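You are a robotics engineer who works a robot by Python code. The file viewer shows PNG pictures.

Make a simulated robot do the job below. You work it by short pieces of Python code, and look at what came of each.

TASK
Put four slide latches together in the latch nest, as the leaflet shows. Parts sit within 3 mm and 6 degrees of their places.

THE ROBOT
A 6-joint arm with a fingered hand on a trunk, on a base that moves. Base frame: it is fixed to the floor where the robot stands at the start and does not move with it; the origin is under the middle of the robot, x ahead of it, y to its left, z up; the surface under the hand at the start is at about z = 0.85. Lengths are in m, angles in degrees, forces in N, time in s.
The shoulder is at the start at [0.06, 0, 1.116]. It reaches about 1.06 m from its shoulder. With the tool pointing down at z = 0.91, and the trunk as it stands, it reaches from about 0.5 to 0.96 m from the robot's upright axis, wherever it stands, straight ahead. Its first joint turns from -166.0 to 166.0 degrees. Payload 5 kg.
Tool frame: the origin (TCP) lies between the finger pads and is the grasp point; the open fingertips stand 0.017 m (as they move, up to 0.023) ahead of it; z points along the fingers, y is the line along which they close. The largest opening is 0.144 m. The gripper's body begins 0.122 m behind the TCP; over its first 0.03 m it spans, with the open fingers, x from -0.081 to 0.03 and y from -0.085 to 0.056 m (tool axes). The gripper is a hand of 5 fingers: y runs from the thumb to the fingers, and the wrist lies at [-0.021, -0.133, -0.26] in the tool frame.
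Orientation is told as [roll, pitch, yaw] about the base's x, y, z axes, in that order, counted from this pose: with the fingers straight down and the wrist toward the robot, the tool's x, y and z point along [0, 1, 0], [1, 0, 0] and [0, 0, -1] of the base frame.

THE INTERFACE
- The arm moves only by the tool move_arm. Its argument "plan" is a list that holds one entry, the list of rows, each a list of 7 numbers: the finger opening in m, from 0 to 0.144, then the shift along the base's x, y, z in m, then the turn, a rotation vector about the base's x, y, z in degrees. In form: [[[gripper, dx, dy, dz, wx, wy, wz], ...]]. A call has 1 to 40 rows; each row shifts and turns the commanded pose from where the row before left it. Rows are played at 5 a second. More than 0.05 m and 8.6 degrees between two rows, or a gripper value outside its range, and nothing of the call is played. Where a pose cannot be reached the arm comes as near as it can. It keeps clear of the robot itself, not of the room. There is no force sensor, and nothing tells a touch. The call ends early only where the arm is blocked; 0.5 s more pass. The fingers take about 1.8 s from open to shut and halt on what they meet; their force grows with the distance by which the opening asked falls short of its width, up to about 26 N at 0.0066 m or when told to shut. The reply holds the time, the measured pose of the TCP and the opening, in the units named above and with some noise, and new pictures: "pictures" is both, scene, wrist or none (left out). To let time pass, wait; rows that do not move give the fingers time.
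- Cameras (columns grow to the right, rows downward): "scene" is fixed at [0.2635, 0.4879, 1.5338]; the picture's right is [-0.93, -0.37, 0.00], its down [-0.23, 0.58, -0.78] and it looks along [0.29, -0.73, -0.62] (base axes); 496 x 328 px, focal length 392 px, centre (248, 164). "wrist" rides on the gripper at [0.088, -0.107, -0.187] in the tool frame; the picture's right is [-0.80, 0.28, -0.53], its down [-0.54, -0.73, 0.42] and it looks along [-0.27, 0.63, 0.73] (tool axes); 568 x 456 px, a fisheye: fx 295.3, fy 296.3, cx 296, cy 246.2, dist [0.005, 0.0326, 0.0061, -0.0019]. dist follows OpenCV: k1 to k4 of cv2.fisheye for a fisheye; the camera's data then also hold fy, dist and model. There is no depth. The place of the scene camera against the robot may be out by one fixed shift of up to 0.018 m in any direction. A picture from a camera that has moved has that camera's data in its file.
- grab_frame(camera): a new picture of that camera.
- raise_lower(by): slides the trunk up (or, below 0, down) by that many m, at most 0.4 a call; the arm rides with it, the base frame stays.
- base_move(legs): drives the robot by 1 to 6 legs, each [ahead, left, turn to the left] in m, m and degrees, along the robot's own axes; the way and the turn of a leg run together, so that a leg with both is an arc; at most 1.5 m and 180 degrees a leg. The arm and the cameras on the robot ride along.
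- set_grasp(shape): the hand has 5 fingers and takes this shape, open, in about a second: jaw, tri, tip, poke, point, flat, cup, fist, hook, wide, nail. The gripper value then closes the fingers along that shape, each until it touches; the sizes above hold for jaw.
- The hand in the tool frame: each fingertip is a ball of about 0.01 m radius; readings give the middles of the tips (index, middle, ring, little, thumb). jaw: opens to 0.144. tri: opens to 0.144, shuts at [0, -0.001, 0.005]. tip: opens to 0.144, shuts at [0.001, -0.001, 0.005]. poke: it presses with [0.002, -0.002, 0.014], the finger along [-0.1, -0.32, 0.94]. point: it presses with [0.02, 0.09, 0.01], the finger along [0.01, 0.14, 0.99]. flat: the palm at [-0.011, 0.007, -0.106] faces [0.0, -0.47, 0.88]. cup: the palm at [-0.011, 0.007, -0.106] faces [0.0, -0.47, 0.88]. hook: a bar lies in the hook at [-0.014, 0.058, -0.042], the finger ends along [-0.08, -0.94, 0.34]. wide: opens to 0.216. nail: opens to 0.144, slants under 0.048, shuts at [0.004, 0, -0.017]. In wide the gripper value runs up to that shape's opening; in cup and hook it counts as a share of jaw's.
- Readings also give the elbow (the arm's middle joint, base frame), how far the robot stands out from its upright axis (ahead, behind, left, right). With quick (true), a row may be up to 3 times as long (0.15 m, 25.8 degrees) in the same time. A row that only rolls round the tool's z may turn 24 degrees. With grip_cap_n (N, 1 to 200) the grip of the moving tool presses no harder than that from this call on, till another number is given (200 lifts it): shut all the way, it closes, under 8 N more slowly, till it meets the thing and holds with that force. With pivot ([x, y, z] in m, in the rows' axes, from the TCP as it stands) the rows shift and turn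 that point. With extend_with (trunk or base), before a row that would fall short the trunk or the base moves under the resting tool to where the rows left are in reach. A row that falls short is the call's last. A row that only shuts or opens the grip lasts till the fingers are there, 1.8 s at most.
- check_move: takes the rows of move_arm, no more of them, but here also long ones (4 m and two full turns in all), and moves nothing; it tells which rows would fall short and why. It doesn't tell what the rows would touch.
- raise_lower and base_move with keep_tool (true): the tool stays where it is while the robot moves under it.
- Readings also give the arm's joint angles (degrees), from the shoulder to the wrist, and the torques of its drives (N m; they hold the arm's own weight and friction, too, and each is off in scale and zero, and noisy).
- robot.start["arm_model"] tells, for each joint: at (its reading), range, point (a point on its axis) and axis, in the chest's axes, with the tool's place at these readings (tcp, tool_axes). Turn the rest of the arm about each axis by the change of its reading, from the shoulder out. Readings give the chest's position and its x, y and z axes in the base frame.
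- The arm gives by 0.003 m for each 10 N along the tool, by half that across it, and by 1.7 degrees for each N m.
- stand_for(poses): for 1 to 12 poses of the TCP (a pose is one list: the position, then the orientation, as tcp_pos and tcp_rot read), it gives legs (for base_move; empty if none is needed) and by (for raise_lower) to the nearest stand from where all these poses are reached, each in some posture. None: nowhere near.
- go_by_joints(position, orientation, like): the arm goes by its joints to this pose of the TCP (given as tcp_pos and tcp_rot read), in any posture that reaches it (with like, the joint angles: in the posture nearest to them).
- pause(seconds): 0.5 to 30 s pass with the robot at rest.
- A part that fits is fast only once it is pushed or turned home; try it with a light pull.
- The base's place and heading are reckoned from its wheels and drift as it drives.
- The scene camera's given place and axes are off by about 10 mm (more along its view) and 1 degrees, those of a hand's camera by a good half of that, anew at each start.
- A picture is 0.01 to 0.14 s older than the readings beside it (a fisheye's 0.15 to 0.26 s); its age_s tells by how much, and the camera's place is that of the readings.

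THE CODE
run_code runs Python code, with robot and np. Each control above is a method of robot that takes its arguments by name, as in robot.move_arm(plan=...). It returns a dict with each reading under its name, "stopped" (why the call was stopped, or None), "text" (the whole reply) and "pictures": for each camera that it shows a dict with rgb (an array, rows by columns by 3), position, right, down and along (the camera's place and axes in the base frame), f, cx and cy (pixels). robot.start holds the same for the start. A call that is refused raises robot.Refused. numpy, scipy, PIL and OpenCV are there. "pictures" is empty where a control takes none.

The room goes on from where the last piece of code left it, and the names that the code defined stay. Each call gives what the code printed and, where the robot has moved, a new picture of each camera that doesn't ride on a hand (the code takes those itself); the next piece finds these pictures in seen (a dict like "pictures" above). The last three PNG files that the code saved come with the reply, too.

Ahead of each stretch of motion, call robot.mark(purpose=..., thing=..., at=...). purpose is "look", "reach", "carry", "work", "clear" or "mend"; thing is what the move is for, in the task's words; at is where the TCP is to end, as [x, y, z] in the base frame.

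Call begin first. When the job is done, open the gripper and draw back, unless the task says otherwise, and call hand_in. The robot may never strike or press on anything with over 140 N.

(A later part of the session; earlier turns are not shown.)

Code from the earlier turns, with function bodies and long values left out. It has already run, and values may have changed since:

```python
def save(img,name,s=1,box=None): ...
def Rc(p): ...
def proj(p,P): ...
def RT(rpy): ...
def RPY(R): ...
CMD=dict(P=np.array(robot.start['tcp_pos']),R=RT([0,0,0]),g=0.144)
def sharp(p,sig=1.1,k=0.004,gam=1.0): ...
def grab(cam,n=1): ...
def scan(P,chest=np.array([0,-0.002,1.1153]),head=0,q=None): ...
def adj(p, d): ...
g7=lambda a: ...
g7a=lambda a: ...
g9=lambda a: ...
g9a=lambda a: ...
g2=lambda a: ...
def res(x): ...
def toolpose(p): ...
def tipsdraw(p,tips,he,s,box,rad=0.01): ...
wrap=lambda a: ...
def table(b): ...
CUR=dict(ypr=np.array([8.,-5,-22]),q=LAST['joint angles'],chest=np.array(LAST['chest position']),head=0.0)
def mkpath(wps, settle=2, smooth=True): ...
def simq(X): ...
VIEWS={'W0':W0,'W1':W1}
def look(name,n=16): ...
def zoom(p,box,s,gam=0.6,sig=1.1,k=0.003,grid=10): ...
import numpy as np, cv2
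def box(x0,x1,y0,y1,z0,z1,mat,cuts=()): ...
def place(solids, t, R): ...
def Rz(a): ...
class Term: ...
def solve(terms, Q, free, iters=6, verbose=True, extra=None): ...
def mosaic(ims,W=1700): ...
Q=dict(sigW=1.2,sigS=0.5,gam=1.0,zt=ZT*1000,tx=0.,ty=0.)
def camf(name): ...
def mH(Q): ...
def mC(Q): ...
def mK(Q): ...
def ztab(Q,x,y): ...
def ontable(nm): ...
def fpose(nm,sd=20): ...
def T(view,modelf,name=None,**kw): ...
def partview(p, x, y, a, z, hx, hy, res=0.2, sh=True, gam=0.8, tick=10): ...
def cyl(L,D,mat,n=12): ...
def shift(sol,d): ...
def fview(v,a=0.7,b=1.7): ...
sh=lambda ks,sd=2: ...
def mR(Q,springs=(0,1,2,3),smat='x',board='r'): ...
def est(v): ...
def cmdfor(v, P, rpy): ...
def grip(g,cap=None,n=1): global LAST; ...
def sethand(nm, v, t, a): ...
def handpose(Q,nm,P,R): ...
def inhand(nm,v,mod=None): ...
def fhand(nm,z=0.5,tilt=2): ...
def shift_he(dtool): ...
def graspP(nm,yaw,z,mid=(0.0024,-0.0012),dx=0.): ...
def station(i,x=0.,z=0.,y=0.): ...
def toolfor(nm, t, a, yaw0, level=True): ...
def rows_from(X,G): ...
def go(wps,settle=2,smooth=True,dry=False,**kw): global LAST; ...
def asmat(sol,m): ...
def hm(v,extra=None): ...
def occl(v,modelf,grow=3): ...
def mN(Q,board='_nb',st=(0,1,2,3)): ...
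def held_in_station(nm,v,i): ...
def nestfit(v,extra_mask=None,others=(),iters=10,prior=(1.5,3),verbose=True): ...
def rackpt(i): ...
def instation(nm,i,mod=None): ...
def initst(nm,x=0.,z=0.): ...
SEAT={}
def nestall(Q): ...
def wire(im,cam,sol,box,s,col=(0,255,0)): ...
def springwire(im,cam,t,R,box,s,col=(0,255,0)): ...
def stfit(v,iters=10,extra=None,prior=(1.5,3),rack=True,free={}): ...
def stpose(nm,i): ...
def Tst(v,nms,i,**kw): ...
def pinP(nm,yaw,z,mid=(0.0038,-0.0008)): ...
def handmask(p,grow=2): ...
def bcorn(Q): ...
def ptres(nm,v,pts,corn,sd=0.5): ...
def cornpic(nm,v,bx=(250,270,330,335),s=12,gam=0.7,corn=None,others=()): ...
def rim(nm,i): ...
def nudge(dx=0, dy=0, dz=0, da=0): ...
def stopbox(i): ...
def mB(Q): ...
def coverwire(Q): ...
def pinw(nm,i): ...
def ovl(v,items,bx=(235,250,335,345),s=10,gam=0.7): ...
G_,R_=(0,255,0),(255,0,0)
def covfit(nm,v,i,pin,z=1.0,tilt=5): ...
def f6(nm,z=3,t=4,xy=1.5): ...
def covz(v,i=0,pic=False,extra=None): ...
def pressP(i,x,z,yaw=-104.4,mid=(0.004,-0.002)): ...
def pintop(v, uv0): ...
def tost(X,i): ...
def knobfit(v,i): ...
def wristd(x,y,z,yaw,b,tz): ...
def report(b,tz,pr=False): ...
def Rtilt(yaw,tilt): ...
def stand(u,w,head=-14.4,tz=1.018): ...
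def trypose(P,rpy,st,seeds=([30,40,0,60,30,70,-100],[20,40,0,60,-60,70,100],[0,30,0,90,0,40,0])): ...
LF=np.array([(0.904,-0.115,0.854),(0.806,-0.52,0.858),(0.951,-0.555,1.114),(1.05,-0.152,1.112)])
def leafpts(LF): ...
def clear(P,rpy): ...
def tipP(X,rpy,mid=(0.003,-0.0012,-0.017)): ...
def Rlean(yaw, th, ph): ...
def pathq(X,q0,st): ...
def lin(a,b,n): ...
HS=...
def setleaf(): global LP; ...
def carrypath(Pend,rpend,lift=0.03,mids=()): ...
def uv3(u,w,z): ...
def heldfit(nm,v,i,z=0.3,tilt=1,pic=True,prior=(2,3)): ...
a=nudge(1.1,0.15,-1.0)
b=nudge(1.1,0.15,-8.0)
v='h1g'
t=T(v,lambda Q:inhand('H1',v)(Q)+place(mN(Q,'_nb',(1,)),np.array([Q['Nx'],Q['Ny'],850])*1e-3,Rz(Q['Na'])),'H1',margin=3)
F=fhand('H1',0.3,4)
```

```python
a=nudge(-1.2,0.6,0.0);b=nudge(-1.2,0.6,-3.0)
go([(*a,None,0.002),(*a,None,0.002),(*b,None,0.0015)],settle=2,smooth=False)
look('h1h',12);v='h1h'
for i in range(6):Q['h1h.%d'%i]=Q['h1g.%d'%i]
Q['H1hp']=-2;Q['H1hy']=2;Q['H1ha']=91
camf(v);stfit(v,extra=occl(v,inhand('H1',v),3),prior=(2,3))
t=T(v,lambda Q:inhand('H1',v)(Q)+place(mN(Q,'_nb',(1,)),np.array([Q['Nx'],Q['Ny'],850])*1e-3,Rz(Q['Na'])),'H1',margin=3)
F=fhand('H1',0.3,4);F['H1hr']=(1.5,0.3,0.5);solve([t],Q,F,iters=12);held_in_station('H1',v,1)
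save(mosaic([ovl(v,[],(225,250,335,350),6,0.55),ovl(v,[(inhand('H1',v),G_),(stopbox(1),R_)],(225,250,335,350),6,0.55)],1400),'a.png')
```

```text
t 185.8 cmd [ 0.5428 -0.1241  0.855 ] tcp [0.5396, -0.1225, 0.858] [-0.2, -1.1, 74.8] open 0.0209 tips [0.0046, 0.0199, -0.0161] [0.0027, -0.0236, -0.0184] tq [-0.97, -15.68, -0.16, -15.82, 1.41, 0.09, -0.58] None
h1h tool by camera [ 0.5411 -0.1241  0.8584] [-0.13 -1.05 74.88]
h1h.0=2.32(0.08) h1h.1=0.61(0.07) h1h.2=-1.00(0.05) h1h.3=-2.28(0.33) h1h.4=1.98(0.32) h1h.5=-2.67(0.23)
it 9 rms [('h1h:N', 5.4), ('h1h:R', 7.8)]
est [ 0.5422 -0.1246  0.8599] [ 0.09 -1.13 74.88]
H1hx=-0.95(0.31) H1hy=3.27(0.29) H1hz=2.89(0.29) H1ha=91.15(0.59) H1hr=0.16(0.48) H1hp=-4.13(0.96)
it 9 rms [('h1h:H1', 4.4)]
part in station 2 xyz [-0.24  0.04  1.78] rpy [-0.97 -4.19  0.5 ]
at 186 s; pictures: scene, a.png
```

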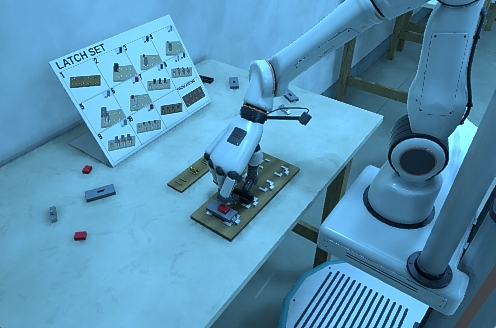

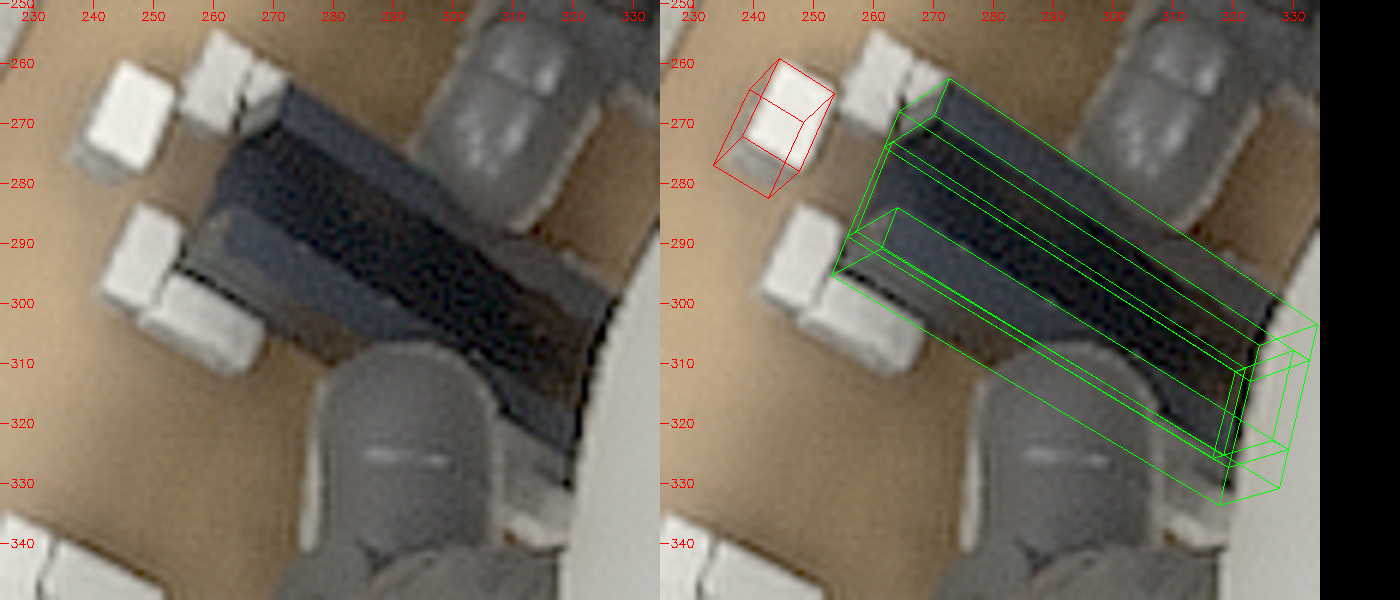

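```python
robot.mark(purpose='clear',thing='housing for latch 2',at=[float(x) for x in CMD['P']+[0,0,0.04]])
grip(0.036)
go([(*nudge(0,0,22),None,0.011)],settle=2)
look('h1i',12);v='h1i';camf(v)
initst('Hs2');SEAT['Hs2']=1
stfit(v,prior=(2,3))
t=Tst(v,['Hs2'],1);solve([t],Q,f6('Hs2',2,3),iters=12)
save(mosaic([ovl(v,[],(205,250,335,370),5,0.55),ovl(v,[(instation('Hs2',1),G_)],(205,250,335,370),5,0.55)],1400),'a.png')
```

```text
t 187.7 tcp [0.5387, -0.1273, 0.8595] [-0.5, -2.0, 75.5] open 0.0357 tips [0.0026, 0.0272, -0.0173] [0.0031, -0.0298, -0.0182] tq [-4.45, -14.66, -0.93, -16.69, 4.15, 1.57, -0.39]
t 189.8 cmd [ 0.5428 -0.1241  0.877 ] tcp [0.5414, -0.1227, 0.8761] [-0.2, -0.4, 74.9] open 0.0371 tips [0.0031, 0.029, -0.0161] [0.0031, -0.0298, -0.0182] tq [-1.42, -15.9, -0.54, -16.56, 1.97, 1.53, -0.44] None
h1i tool by camera [ 0.5416 -0.1229  0.8779] [-0.14 -0.36 74.81]
h1i.0=2.12(0.09) h1i.1=2.15(0.08) h1i.2=-0.89(0.05) h1i.3=-1.01(0.35) h1i.4=1.94(0.33) h1i.5=-2.55(0.24)
it 10 rms [('h1i:N', 5.7), ('h1i:R', 8.3)]
est [ 0.5432 -0.1248  0.8785] [ 5.000e-02 -3.900e-01  7.479e+01]
Hs2x=-0.54(0.23) Hs2y=-0.15(0.31) Hs2z=-0.49(0.46) Hs2a=-0.06(0.45) Hs2r=1.27(1.32) Hs2p=-0.66(0.67)
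it 12 rms [('h1i:st', 4.5)]
at 190 s; pictures: scene, a.png
```

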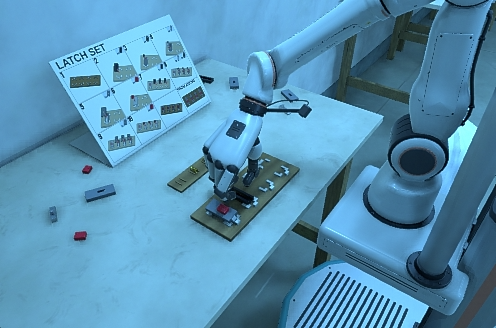

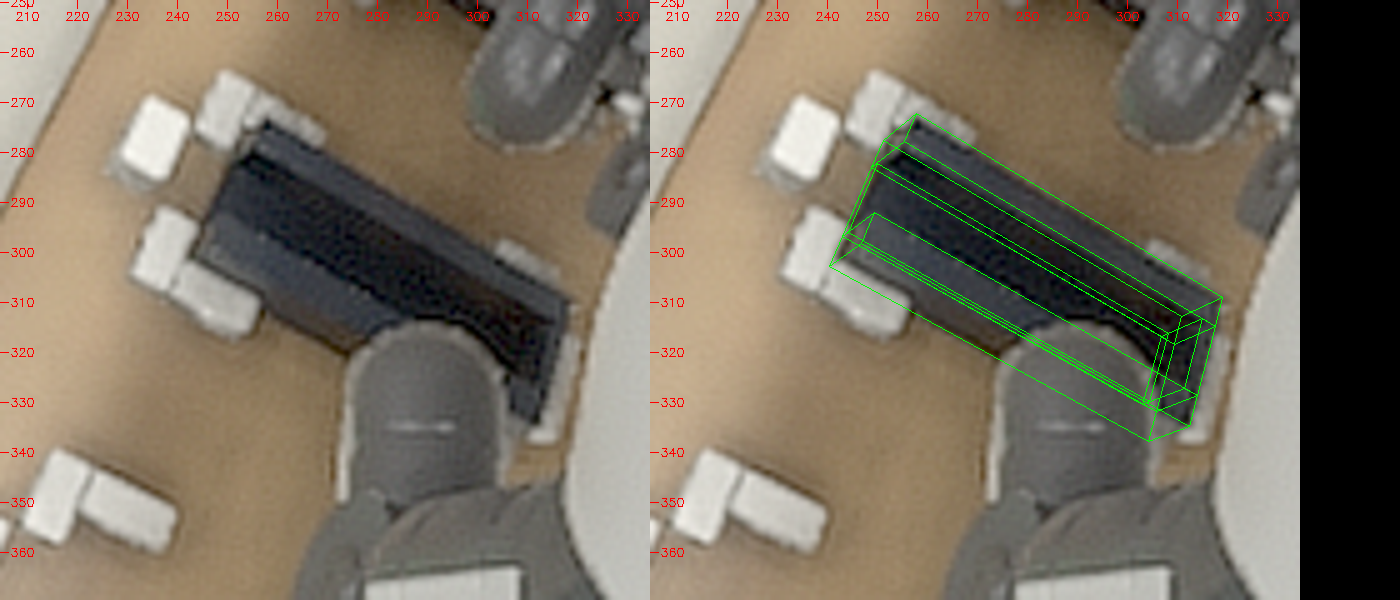

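```python
VIEWS['Sc']=grab('scene',12)
v='h1i';p=VIEWS[v];c=camf(v)(Q);P,R=est(v)
im=zoom(p,(250,150,410,310),6,0.5,1.0,0.002)
for y in(0.03,0.04,0.05,0.06,0.07):
    for z in(-0.016,-0.03,-0.045,-0.06,-0.075,-0.09,-0.105):
        uv=(proj(c,P+R@np.array([0.004,y,z]))-[250,150]+.5)*6
        cv2.circle(im,tuple(np.round(uv).astype(int).tolist()),2,(255,255,0),-1)
        if y==0.03: cv2.putText(im,'%d'%(z*1e3),tuple((np.round(uv)+[3,10]).astype(int).tolist()),0,.4,(0,255,0),1)
        if z==-0.016: cv2.putText(im,'y%d'%(y*1e3),tuple((np.round(uv)+[-30,0]).astype(int).tolist()),0,.4,(0,255,255),1)
save(im,'a.png')
cs=camf('Sc')(Q);bx=(185,130,290,240)
a=wire(zoom(VIEWS['Sc'],bx,7,0.6,0.7,0.01,20),cs,instation('Ks1',0)(Q),bx,7)
b=wire(zoom(VIEWS['Sb'],bx,7,0.6,0.7,0.01,20),cs,instation('Ks1',0)(Q),bx,7)
save(np.hstack([b,a]),'b.png')
```

```text
at 190 s; pictures: a.png, b.png
```

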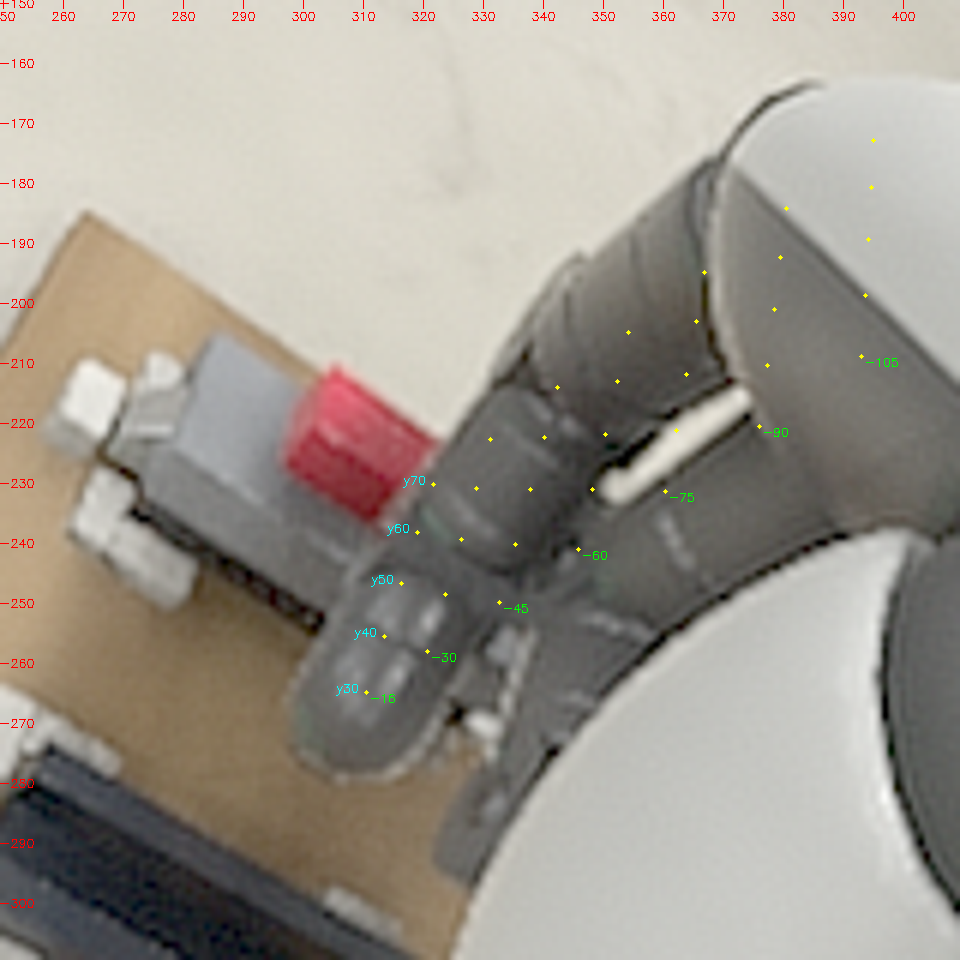

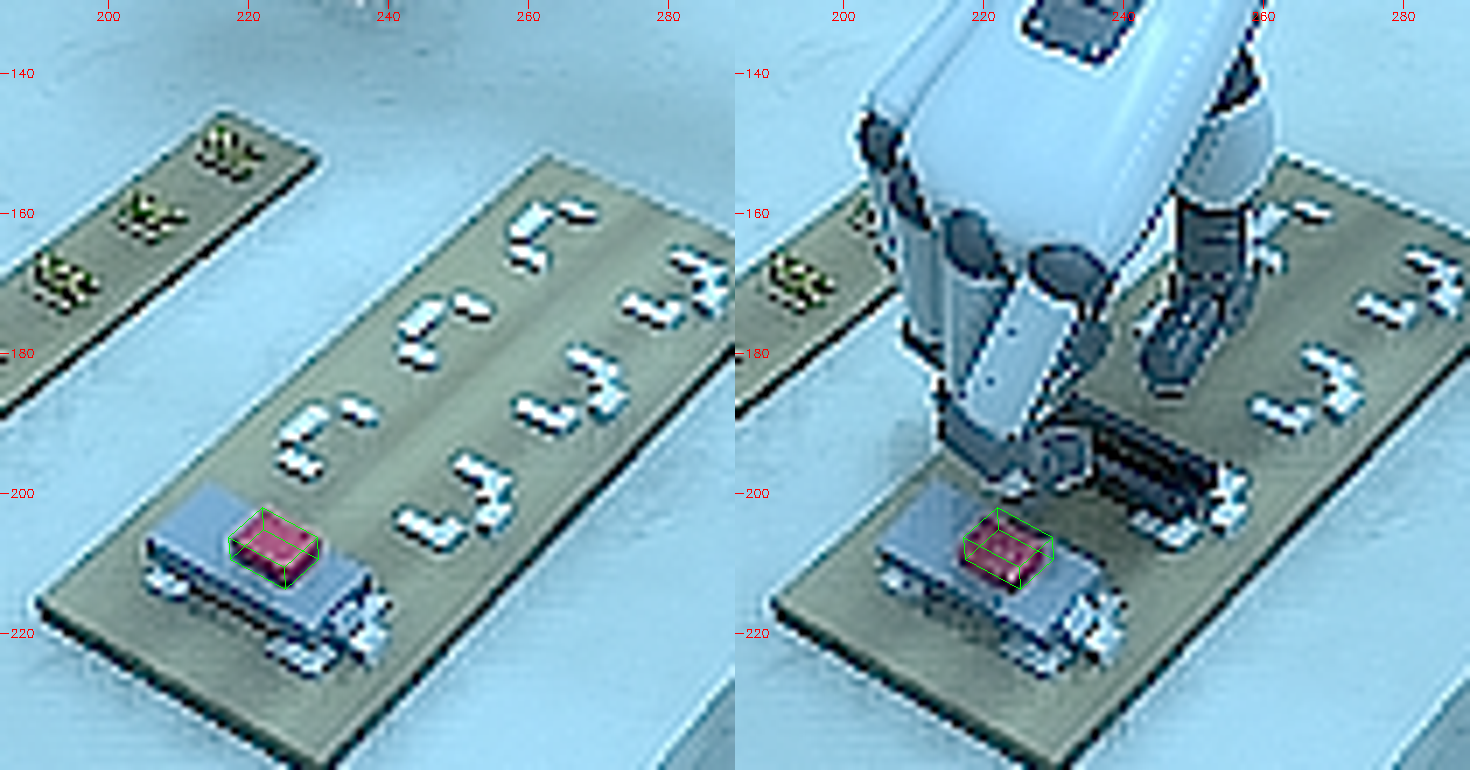

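```python
for k in 'zarp':Q['Hs2'+k]=0.
Q['Hs2x']=-0.5;Q['Hs2y']=0.0
def fingers(g):
    h=g/2
    I=[((0.0035,h+0.011,-0.0162),0.010),((0.005,h+0.034,-0.028),0.0105),((0.008,h*0.7+0.056,-0.052),0.011),((0.012,0.062,-0.095),0.013)]
    Th=[((0.003,-h-0.0118,-0.0181),0.0105),((0.003,-h-0.044,-0.029),0.012),((0.004,-h*0.7-0.05,-0.06),0.014),((0.005,-0.062,-0.085),0.022)]
    o=[]
    for ch,n in((I,'idx'),(Th,'thb')):
        for j,((a,ra),(b,rb)) in enumerate(zip(ch[:-1],ch[1:])):
            for t_ in np.linspace(0,1,6):o.append((tuple(np.array(a)+(np.array(b)-np.array(a))*t_),ra+(rb-ra)*t_,n+str(j)))
    return o
HS=[h for h in HS if h[2] not in('thumbk','indk')]+fingers(0.035)
def pathclear(wp):
    rows,X=mkpath(wp,0);c=[(clear(x[:3],x[3:])[0][0],i) for i,x in enumerate(X)];print('leaflet',sorted(c)[:3],'last',c[-1])
def nailP(X,rpy,mid=(0.0035,-0.0012,-0.005)): return np.array(X)-RT(rpy)@np.array(mid)
rg=np.array([3,11,Q['H4a']-90]);Pg=nailP([Q['H4x']*1e-3,Q['H4y']*1e-3,0.8555],rg);print(Pg,clear(Pg,rg))
rh=rg+[3,1,0];Ph=Pg+[-0.005,-0.022,0.028]
wp=[(uv3(0.62,-0.03,0.915),[0,0,58],0.035,0.03),(uv3(0.76,-0.2,0.93),[0,3,-15],None,0.04),(np.array([0.78,-0.66,0.91]),[6,10,-85],None,0.04),(Ph+[-0.05,-0.02,0.01],rh+[2,0,0],None,0.03),(Ph,rh,None,0.02)]
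go(wp,dry=True);pathclear(wp)
print(robot.check_move(plan=[mkpath(wp,0)[0]])['text'])
```

```text
[ 0.89385031 -0.65327125  0.85018981] ([(22, 'bracket'), (23, 'cam')], [(1, 'idx0'), (2, 'idx0'), (4, 'idx0')])
rows 32 err 0.0 max step [ 2.  5.  0.  7. 10.  5. 15.] min [ -16.   -7.    0.   31.  -46.   29. -123.] max [ 15.  63.   0. 134.  34.  85.  54.] end [ 12.  63.   0.  31. -46.  85.  48.]
leaflet [((33, 'cam'), 28), ((33, 'cam'), 29), ((37, 'cam'), 27)] last ((33, 'cam'), 29)
every row is in reach
fingertips at the last pose, as now bent (base frame): [[0.887, -0.707, 0.889], [0.868, -0.683, 0.944], [0.843, -0.68, 0.954], [0.826, -0.678, 0.962], [0.889, -0.65, 0.903]]
at 190 s; pictures: scene
```

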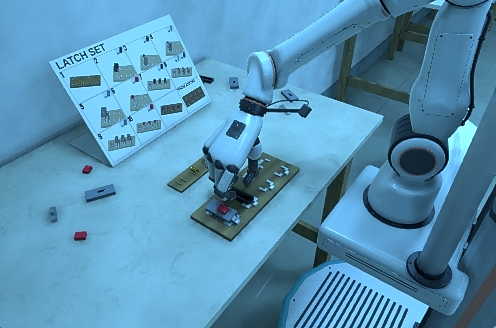

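```python
robot.mark(purpose='reach',thing='housing for latch 4',at=[float(x) for x in Pg])
go(wp,settle=3)
look('h4a',12);v='h4a';camf(v)
VIEWS['Sd']=grab('scene',8)
save(ovl(v,[(ontable(n),G_) for n in('H4','C4','H3')],(130,150,430,450),4),'a.png')
save(zoom(VIEWS['Sd'],(120,0,280,130),8,0.7,0.7,0.01,20),'b.png')
```

```text
t 196.4 cmd [ 0.8889 -0.6753  0.8782] tcp [0.8867, -0.6765, 0.8785] [5.8, 11.9, -92.3] open 0.0356 tips [0.0034, 0.0277, -0.0159] [0.0029, -0.0293, -0.0175] tq [-1.39, -42.59, -0.58, -19.71, -1.24, -0.93, -0.56] None
h4a tool by camera [ 0.8871 -0.6739  0.878 ] [  5.8   11.89 -92.3 ]
at 196 s; pictures: scene, a.png, b.png
```

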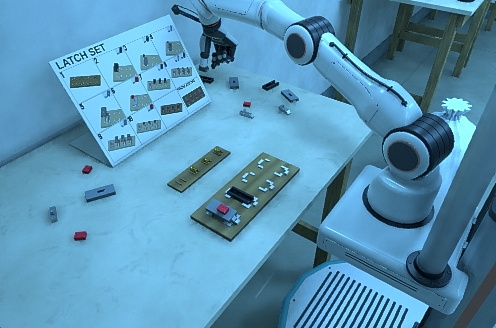

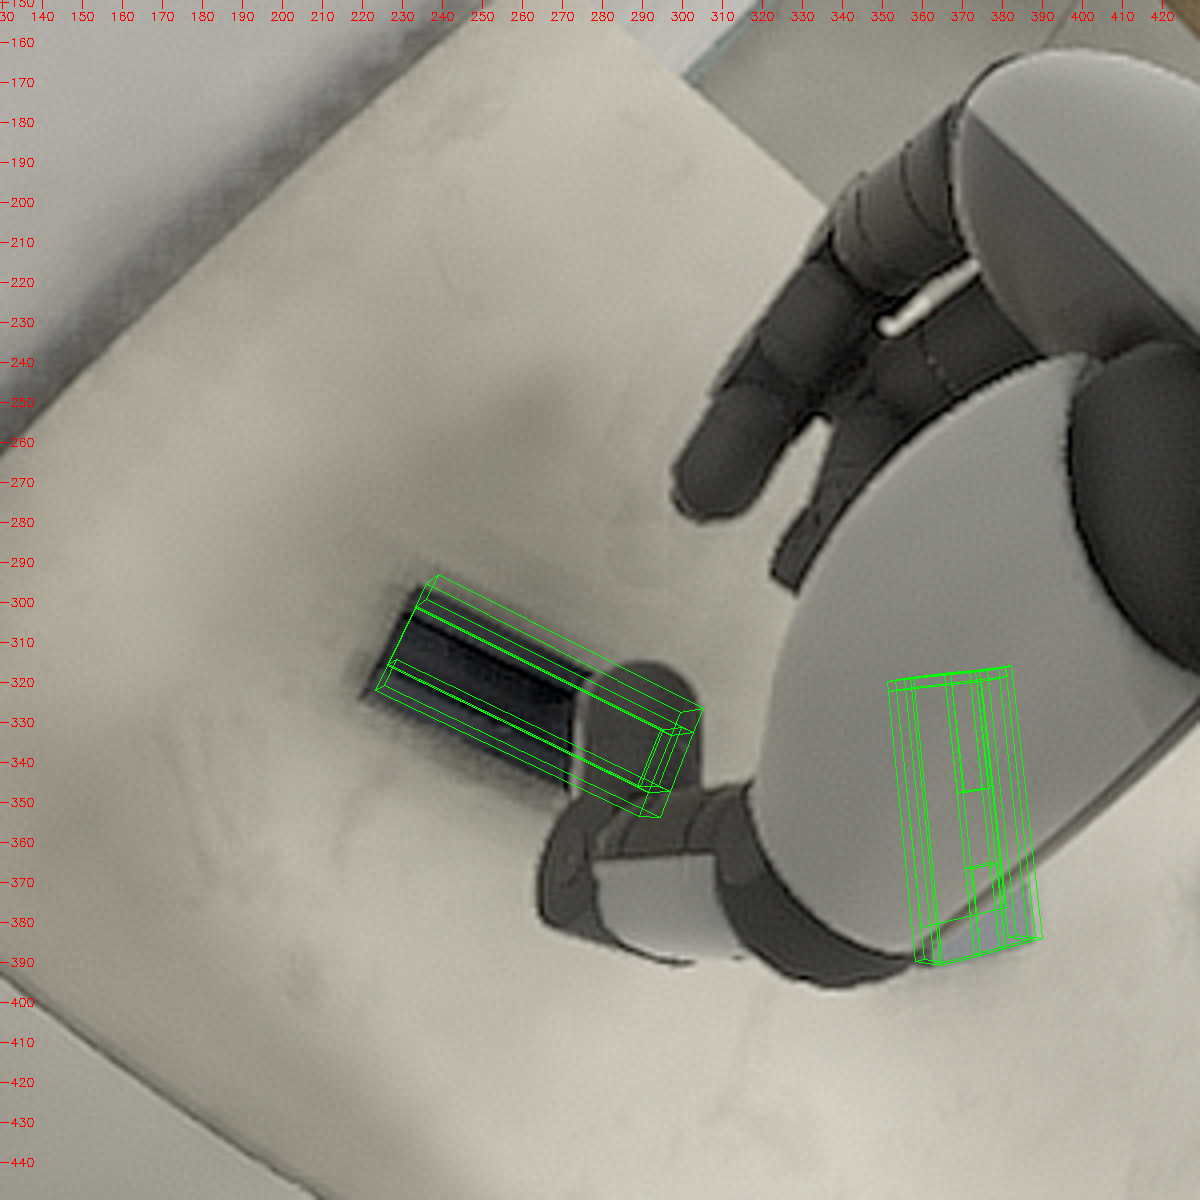

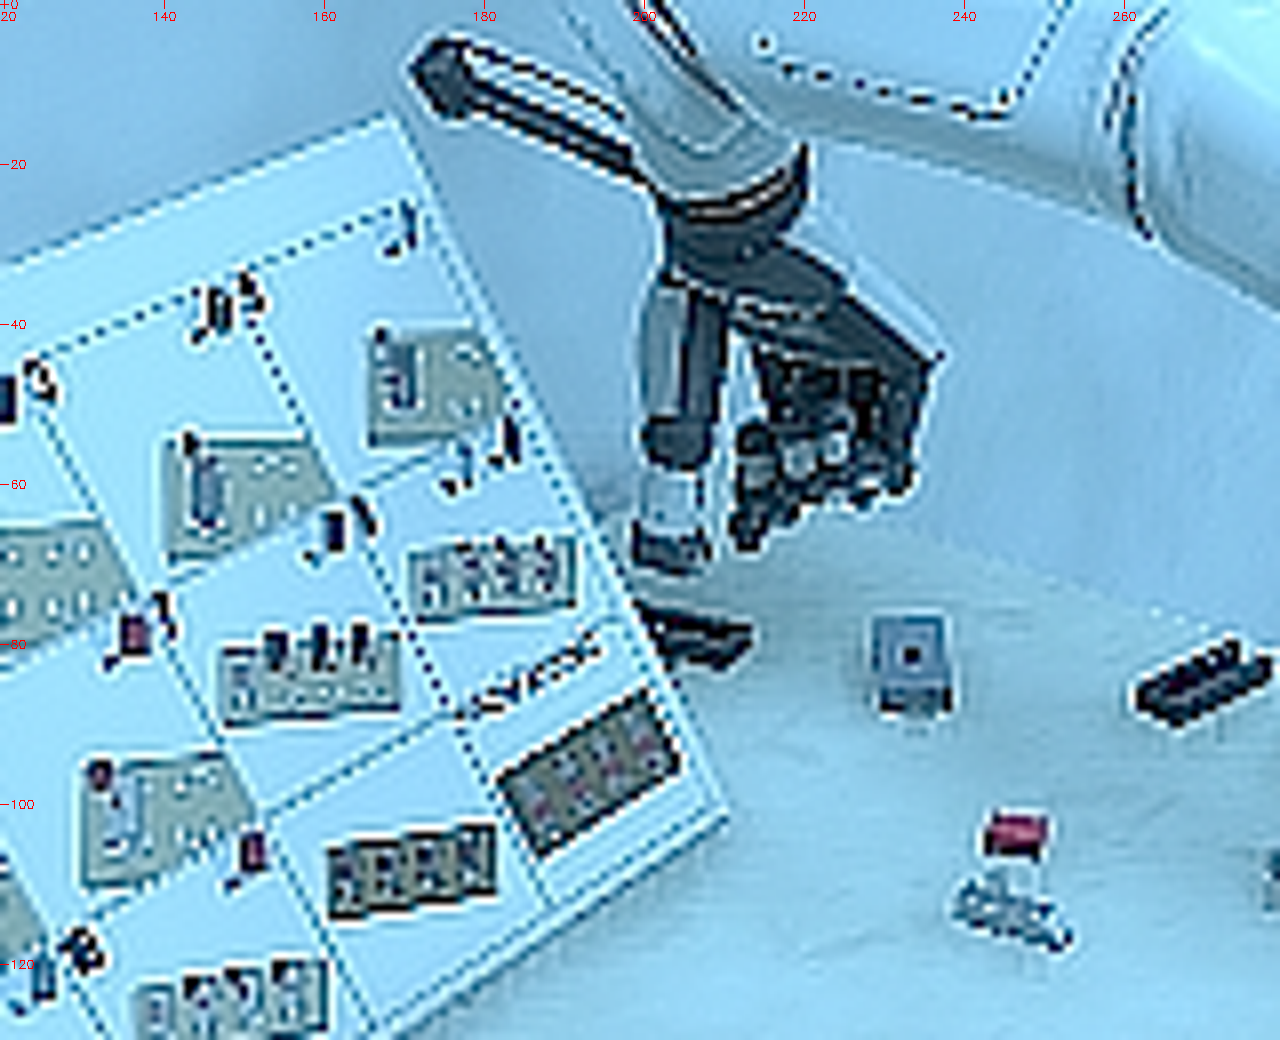

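```python
v='h4a';t=T(v,ontable('H4'),'H4',margin=5);solve([t],Q,fpose('H4',8),iters=15)
save(t.pic(4),'a.png')
p=VIEWS[v];c=camf(v)(Q)
im=cv2.resize(sharp(p,1.0,0.004,0.7)['rgb'],None,fx=2,fy=2,interpolation=cv2.INTER_CUBIC)
for X in np.r_[lin(LF[1],LF[2],40),lin(LF[1],LF[1]+(np.array([1.09,-0.158,0.85])-LF[0]),20)]:
    uv=(proj(c,X)+.5)*2-.5
    if np.all(np.isfinite(uv)): cv2.circle(im,tuple(np.round(uv).astype(int).tolist()),2,(255,0,0),-1)
save(im,'b.png')
```

```text
H4x=899.91(0.18) H4y=-649.87(0.10) H4a=-1.68(0.30)
it 13 rms [('h4a:H4', 3.8)]
at 196 s; pictures: a.png, b.png
```

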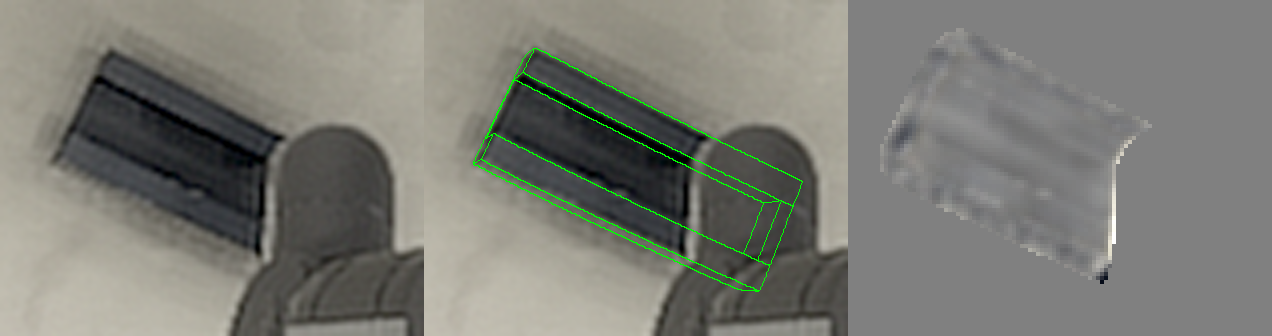

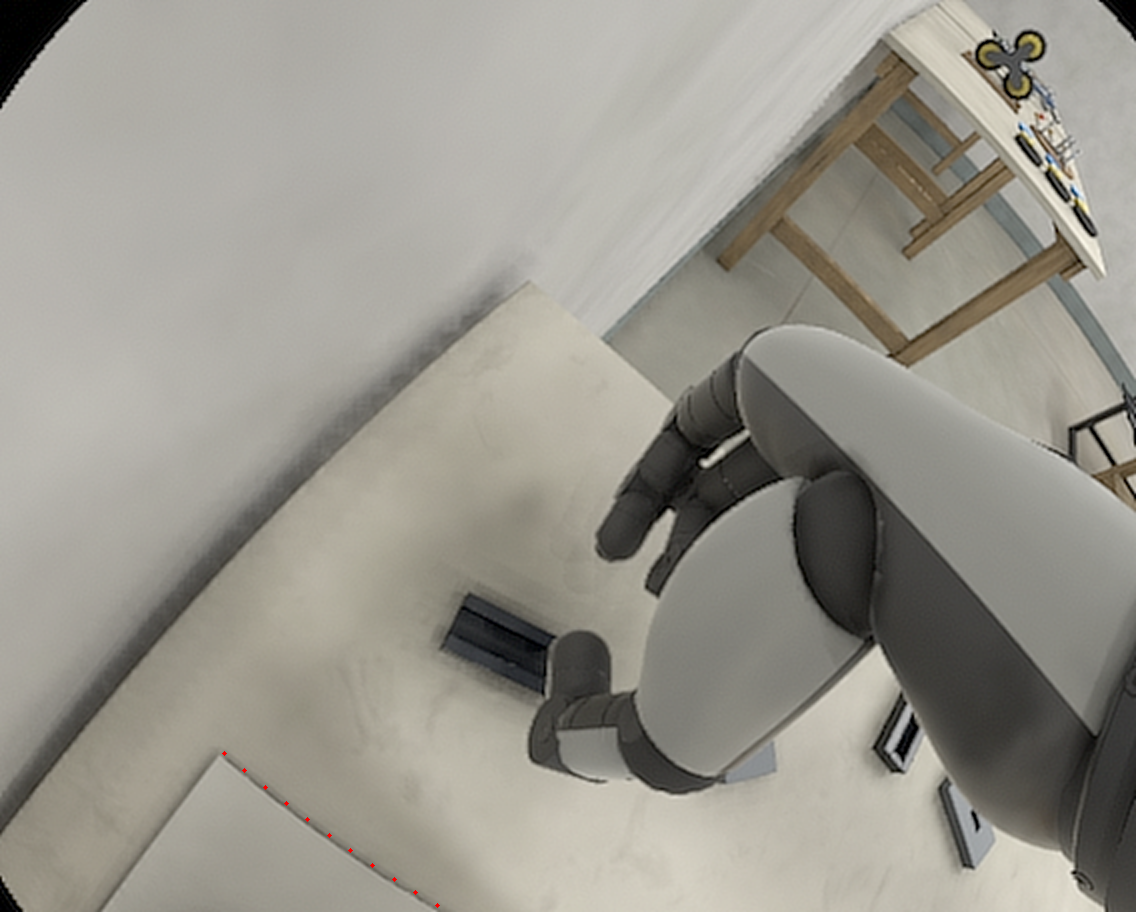

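```python
rg=np.array([3,11,Q['H4a']-90]);Pg=nailP([Q['H4x']*1e-3,Q['H4y']*1e-3,0.8555],rg)
P,rp=cmdfor('h4a',Pg,rg);print(P,rp,clear(Pg+[0,-0.002,0],rg)[0])
wp=[(P+[0,0,0.02],rp,None,0.012),(P+[0,0,0.005],rp,None,0.007)]
go(wp,dry=True);pathclear(wp)
go(wp,settle=3)
look('h4b',12);v='h4b';camf(v)
t=T(v,ontable('H4'),'H4',margin=5);solve([t],Q,fview(v,1.5,1.0),iters=15)
print(est(v)[0],RPY(est(v)[1]),Pg)
save(ovl(v,[(ontable('H4'),G_)],(220,230,370,380),8),'a.png')
```

```text
[ 0.89840629 -0.65131324  0.85038431] [  3.19950194  11.10535051 -91.24787731] [(21, 'bracket'), (23, 'cam')]
rows 10 err 0.0 max step [1. 1. 0. 2. 1. 2. 1.] min [  9.  61.   0.  29. -50.  84.  47.] max [ 12.  65.   0.  34. -46.  89.  49.] end [  9.  65.   0.  31. -49.  87.  48.]
leaflet [((19, 'bracket'), 5), ((20, 'bracket'), 6), ((21, 'bracket'), 4)] last ((21, 'bracket'), 8)
t 199.1 cmd [ 0.8984 -0.6513  0.8554] tcp [0.8966, -0.6514, 0.8573] [3.3, 10.8, -91.9] open 0.0356 tips [0.0034, 0.0277, -0.0159] [0.0029, -0.0293, -0.0175] tq [-1.23, -42.07, -0.75, -20.34, -1.52, -0.73, -0.53] None
h4b tool by camera [ 0.8973 -0.6511  0.8586] [  3.4   10.78 -91.97]
h4b.0=-1.48(0.31) h4b.1=1.87(0.26) h4b.2=-0.13(0.75) h4b.3=0.29(0.93) h4b.4=0.16(0.96) h4b.5=-0.10(0.96)
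it 15 rms [('h4b:H4', 2.0)]
[ 0.89765466 -0.64898234  0.8574637 ] [  3.39957694  10.79681864 -91.97899891] [ 0.89667398 -0.64996141  0.85018981]
at 199 s; pictures: scene, a.png
```

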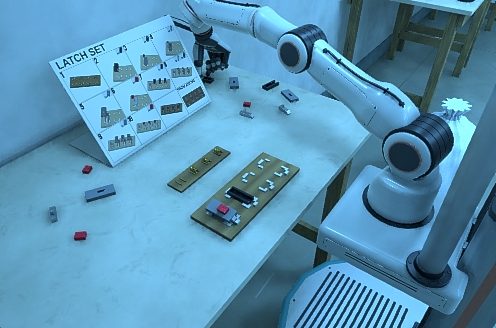

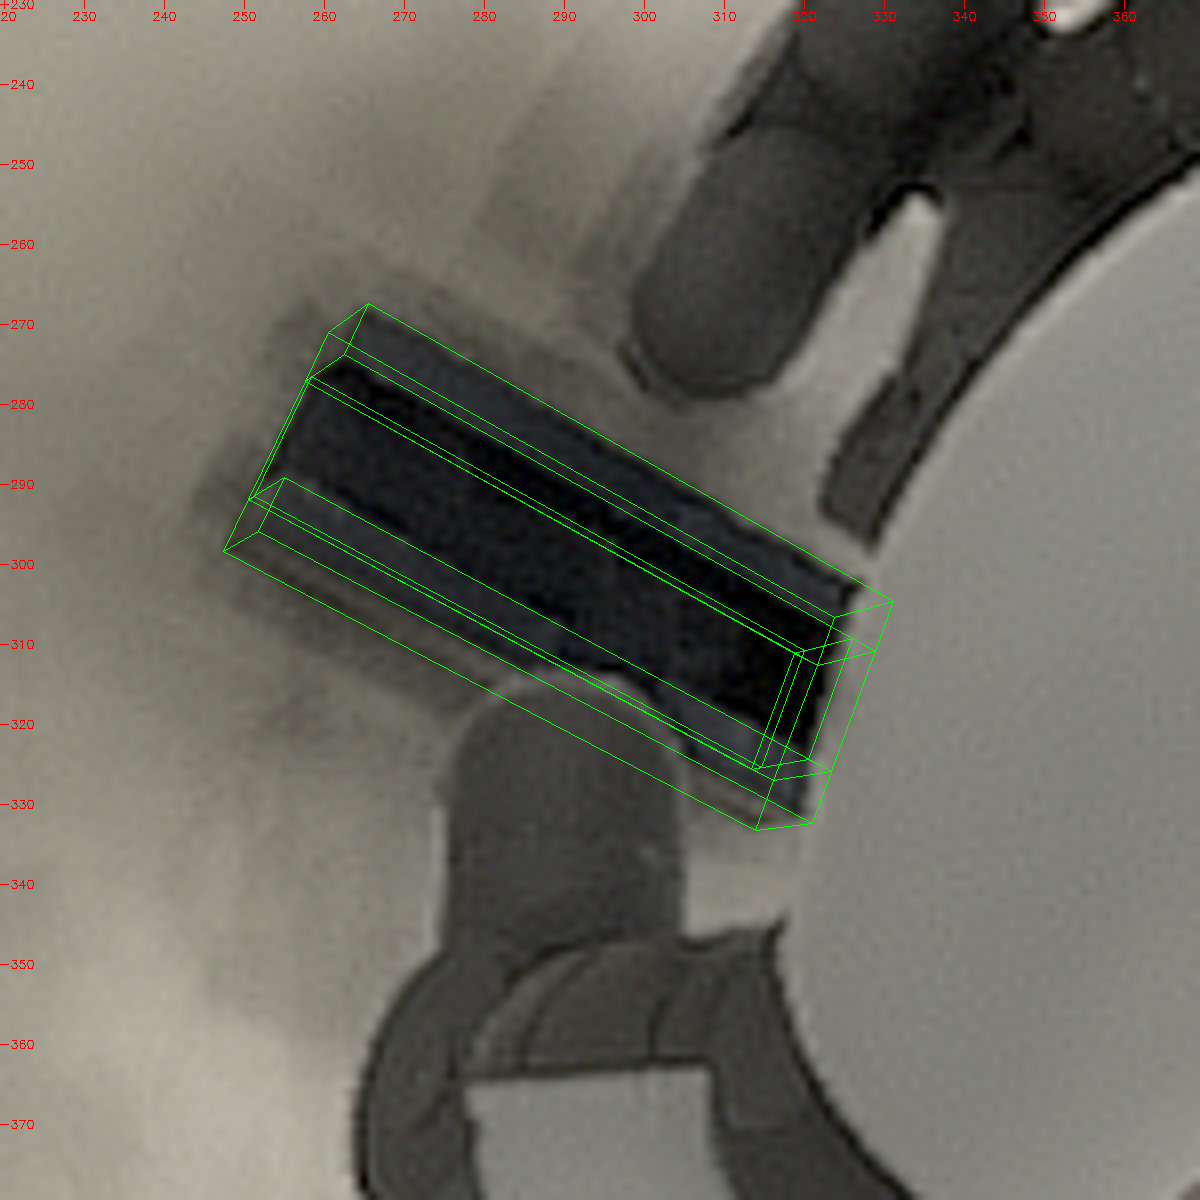

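```python
go([(CMD['P']+[-0.0008,-0.0008,-0.0075],CUR['ypr'],None,0.004)],settle=2)
look('h4c',12);v='h4c';camf(v)
t=T(v,ontable('H4'),'H4',margin=5);solve([t],Q,fview(v,1.5,1.0),iters=15)
print(est(v)[0],RPY(est(v)[1]),Pg)
save(ovl(v,[(ontable('H4'),G_)],(230,240,350,360),8),'a.png')
```

```text
t 200.9 cmd [ 0.8976 -0.6521  0.8479] tcp [0.8966, -0.6527, 0.8486] [3.1, 10.9, -91.5] open 0.0354 tips [0.0034, 0.0277, -0.0159] [0.003, -0.0278, -0.0181] tq [-1.17, -41.37, -0.44, -19.07, -1.46, -0.68, -0.56] None
h4c tool by camera [ 0.8967 -0.6521  0.8498] [  3.18  10.86 -91.47]
h4c.0=-0.57(0.31) h4c.1=1.38(0.28) h4c.2=-0.32(0.94) h4c.3=0.11(0.96) h4c.4=0.04(0.97) h4c.5=-0.40(0.96)
it 15 rms [('h4c:H4', 1.8)]
[ 0.8965433  -0.65057128  0.8493653 ] [  3.18960092  10.8619891  -91.487708  ] [ 0.89667398 -0.64996141  0.85018981]
at 201 s; pictures: scene, a.png
```

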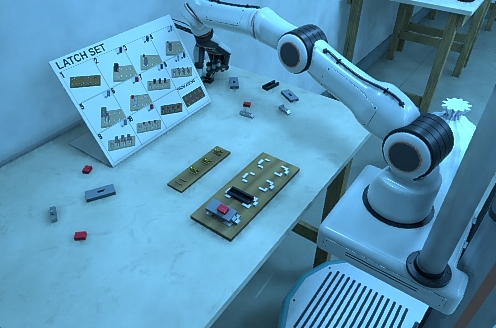

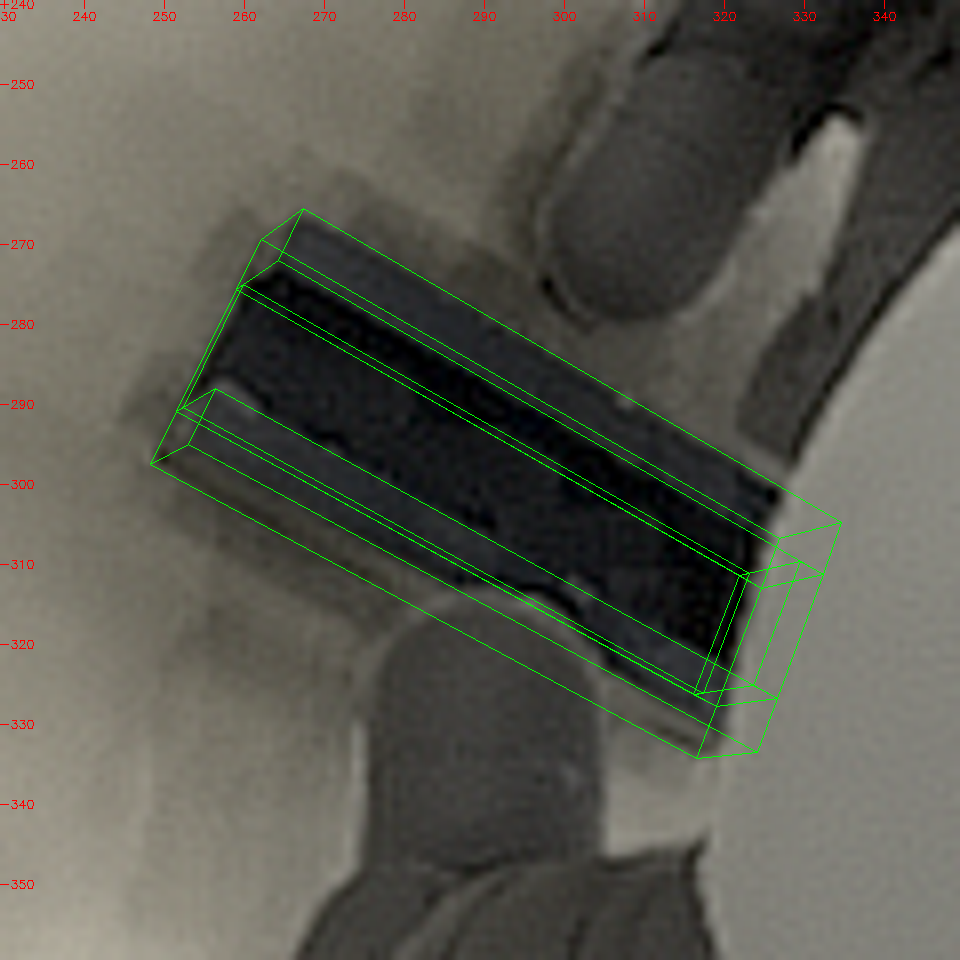

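```python
grip(0,8)
look('h4d',12);v='h4d';camf(v)
for i in range(6):Q[v+'.%d'%i]=Q['h4c.%d'%i]
sethand('H4',v,[Q['H4x'],Q['H4y'],850],Q['H4a']);print([round(Q['H4h'+k],2) for k in 'xyzrpa'])
t=T(v,inhand('H4',v),'H4',margin=4);solve([t],Q,fhand('H4',0.7,3),iters=15)
save(t.pic(5),'a.png')
```

```text
t 202.4 tcp [0.8964, -0.6525, 0.8483] [3.1, 11.0, -91.6] open 0.0194 tips [0.0036, 0.0186, -0.0161] [0.0039, -0.0229, -0.0178] tq [-1.1, -41.22, -0.15, -20.17, -1.52, -0.64, -0.54]
h4d tool by camera [ 0.8958 -0.6512  0.8493] [  3.19  11.04 -91.57]
[-0.16, 4.3, 0.9, -11.05, 3.18, 89.91]
H4hx=-1.06(0.48) H4hy=3.59(0.47) H4hz=0.70(0.58) H4ha=90.54(0.85) H4hr=-12.87(1.68) H4hp=2.51(1.45)
it 15 rms [('h4d:H4', 1.7)]
at 202 s; pictures: scene, a.png
```

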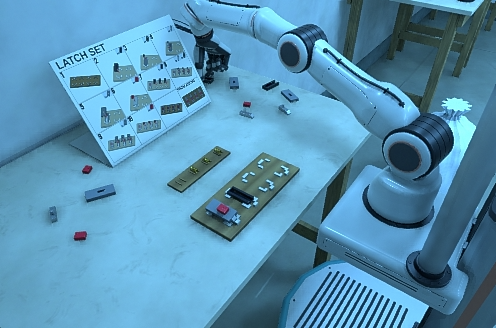

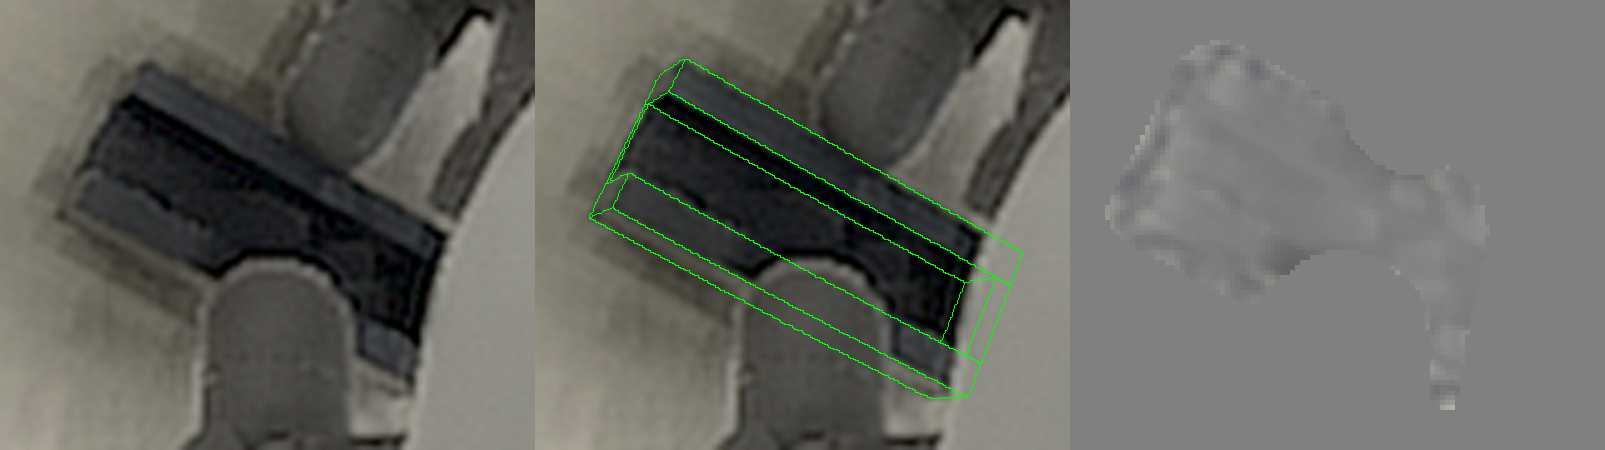

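```python
for k,x in zip('xyzrpa',[-0.8,3.8,0.8,-11.5,3.0,90.2]):Q['H4h'+k]=x
Pe,re=toolfor('H4',station(3,0,16),Q['Na'],75.6);print(Pe,re)
robot.mark(purpose='carry',thing='housing for latch 4',at=[float(x) for x in Pe-[0,0,0.016]])
P0=CMD['P'].copy();r0=CUR['ypr'].copy()
wp=[(P0+[0,-0.003,0.014],r0,None,0.007),(P0+[-0.008,-0.022,0.03],r0+[2,0,0],None,0.014),(P0+[-0.06,-0.04,0.045],r0+[3,0,0],None,0.028),(np.array([0.78,-0.66,0.905]),[5,11,-85],None,0.035)]
go(wp,dry=True);pathclear(wp)
go(wp,settle=1)
look('h4e',10);v='h4e';camf(v)
t=T(v,inhand('H4',v),'H4',margin=3);solve([t],Q,fhand('H4',0.7,3),iters=15)
save(t.pic(4),'a.png')
```

```text
[ 0.5075434  -0.26057424  0.87588341] [ 2.95934564 11.51039634 75.41425556]
rows 14 err 0.0 max step [1. 6. 0. 9. 1. 5. 2.] min [  9.  35.   0.  30. -49.  63.  47.] max [ 15.  65.   0.  75. -41.  88.  53.] end [ 15.  35.   0.  75. -41.  63.  52.]
leaflet [((21, 'bracket'), 0), ((21, 'bracket'), 1), ((22, 'bracket'), 2)] last ((70, 'cam'), 12)
t 205.8 cmd [ 0.78  -0.66   0.905] tcp [0.7792, -0.6603, 0.9056] [4.6, 11.0, -85.7] open 0.0178 tips [0.0047, 0.0183, -0.0154] [0.0043, -0.0222, -0.0176] tq [-1.39, -35.1, -0.58, -19.78, -1.24, -0.64, -0.49] None
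h4e tool by camera [ 0.7789 -0.6582  0.9054] [  4.69  11.1  -85.71]
H4hx=-1.23(0.19) H4hy=3.78(0.19) H4hz=-0.42(0.29) H4ha=89.64(0.33) H4hr=-12.32(0.65) H4hp=4.13(0.53)
it 15 rms [('h4e:H4', 3.2)]
at 206 s; pictures: scene, a.png
```

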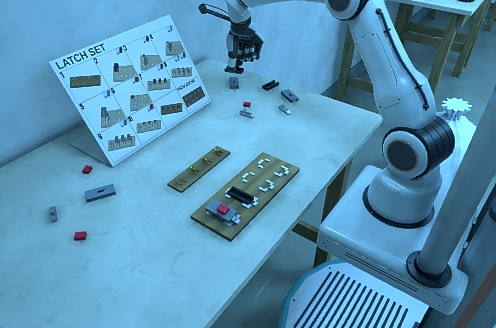

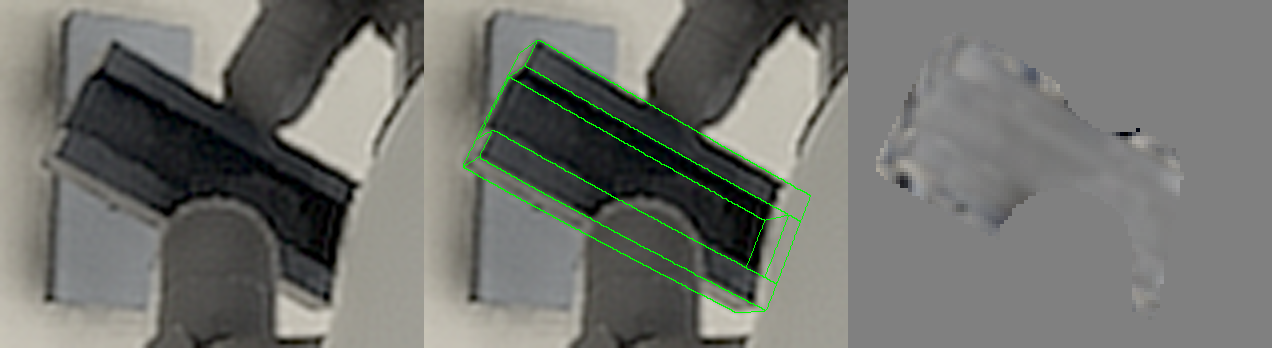

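```python
Pe,re=toolfor('H4',station(3,0,13),Q['Na'],75.6);print(Pe,re)
OFFB=np.array([0.0005,0.001,-0.0025])
Pe=Pe+OFFB
wp=[(uv3(0.78,-0.24,0.915),[4,11,-20],None,0.04),(uv3(0.64,-0.14,0.905),[4,11,48],None,0.04),(Pe+[0,0,0.015],re,None,0.04),(Pe,re,None,0.008)]
go(wp,dry=True);pathclear(wp)
go(wp,settle=3)
look('h4f',12);v='h4f';camf(v)
heldfit('H4',v,3,z=0.6,tilt=1.5)
save(ovl(v,[(nestall,R_),(inhand('H4',v),G_)],(200,170,380,370),6),'b.png')
```

```text
[ 0.50775172 -0.25992252  0.87389843] [ 4.21202393 12.28997671 75.9892042 ]
rows 27 err 0.0 max step [ 1.  4.  0.  6.  5.  5. 11.] min [  -3.   -5.    0.   75.  -41.   40. -122.] max [ 15.  35.   0. 132.  16.  70.  52.] end [  -3.   -5.    0.  132.   11.   68. -122.]
leaflet [((56, 'idx1'), 7), ((61, 'idx0'), 6), ((68, 'idx1'), 8)] last ((277, 'littlek'), 25)
t 211.9 cmd [ 0.5083 -0.2589  0.8714] tcp [0.5063, -0.2588, 0.8725] [4.2, 12.0, 75.8] open 0.0166 tips [0.004, 0.0171, -0.016] [0.0023, -0.0216, -0.0162] tq [-1.53, -16.4, -0.82, -16.32, 1.61, 1.35, -0.43] None
h4f tool by camera [ 0.5086 -0.2588  0.8729] [ 4.25 12.08 75.56]
h4f.0=0.66(0.11) h4f.1=1.97(0.09) h4f.2=-1.10(0.08) h4f.3=-4.70(0.35) h4f.4=-0.42(0.40) h4f.5=-0.91(0.25)
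it 10 rms [('h4f:N', 6.4), ('h4f:R', 7.7)]
est [ 0.5092 -0.2599  0.8736] [ 4.35 11.83 75.64]
H4hx=-0.93(0.32) H4hy=3.74(0.19) H4hz=-0.49(0.45) H4ha=95.42(0.51) H4hr=-12.95(0.82) H4hp=4.61(0.82)
it 12 rms [('h4f:H4', 18.7)]
part in station 4 xyz [-1.44 -0.72 12.62] rpy [-1.59 -0.84  5.37]
at 212 s; pictures: scene, a.png, b.png
```

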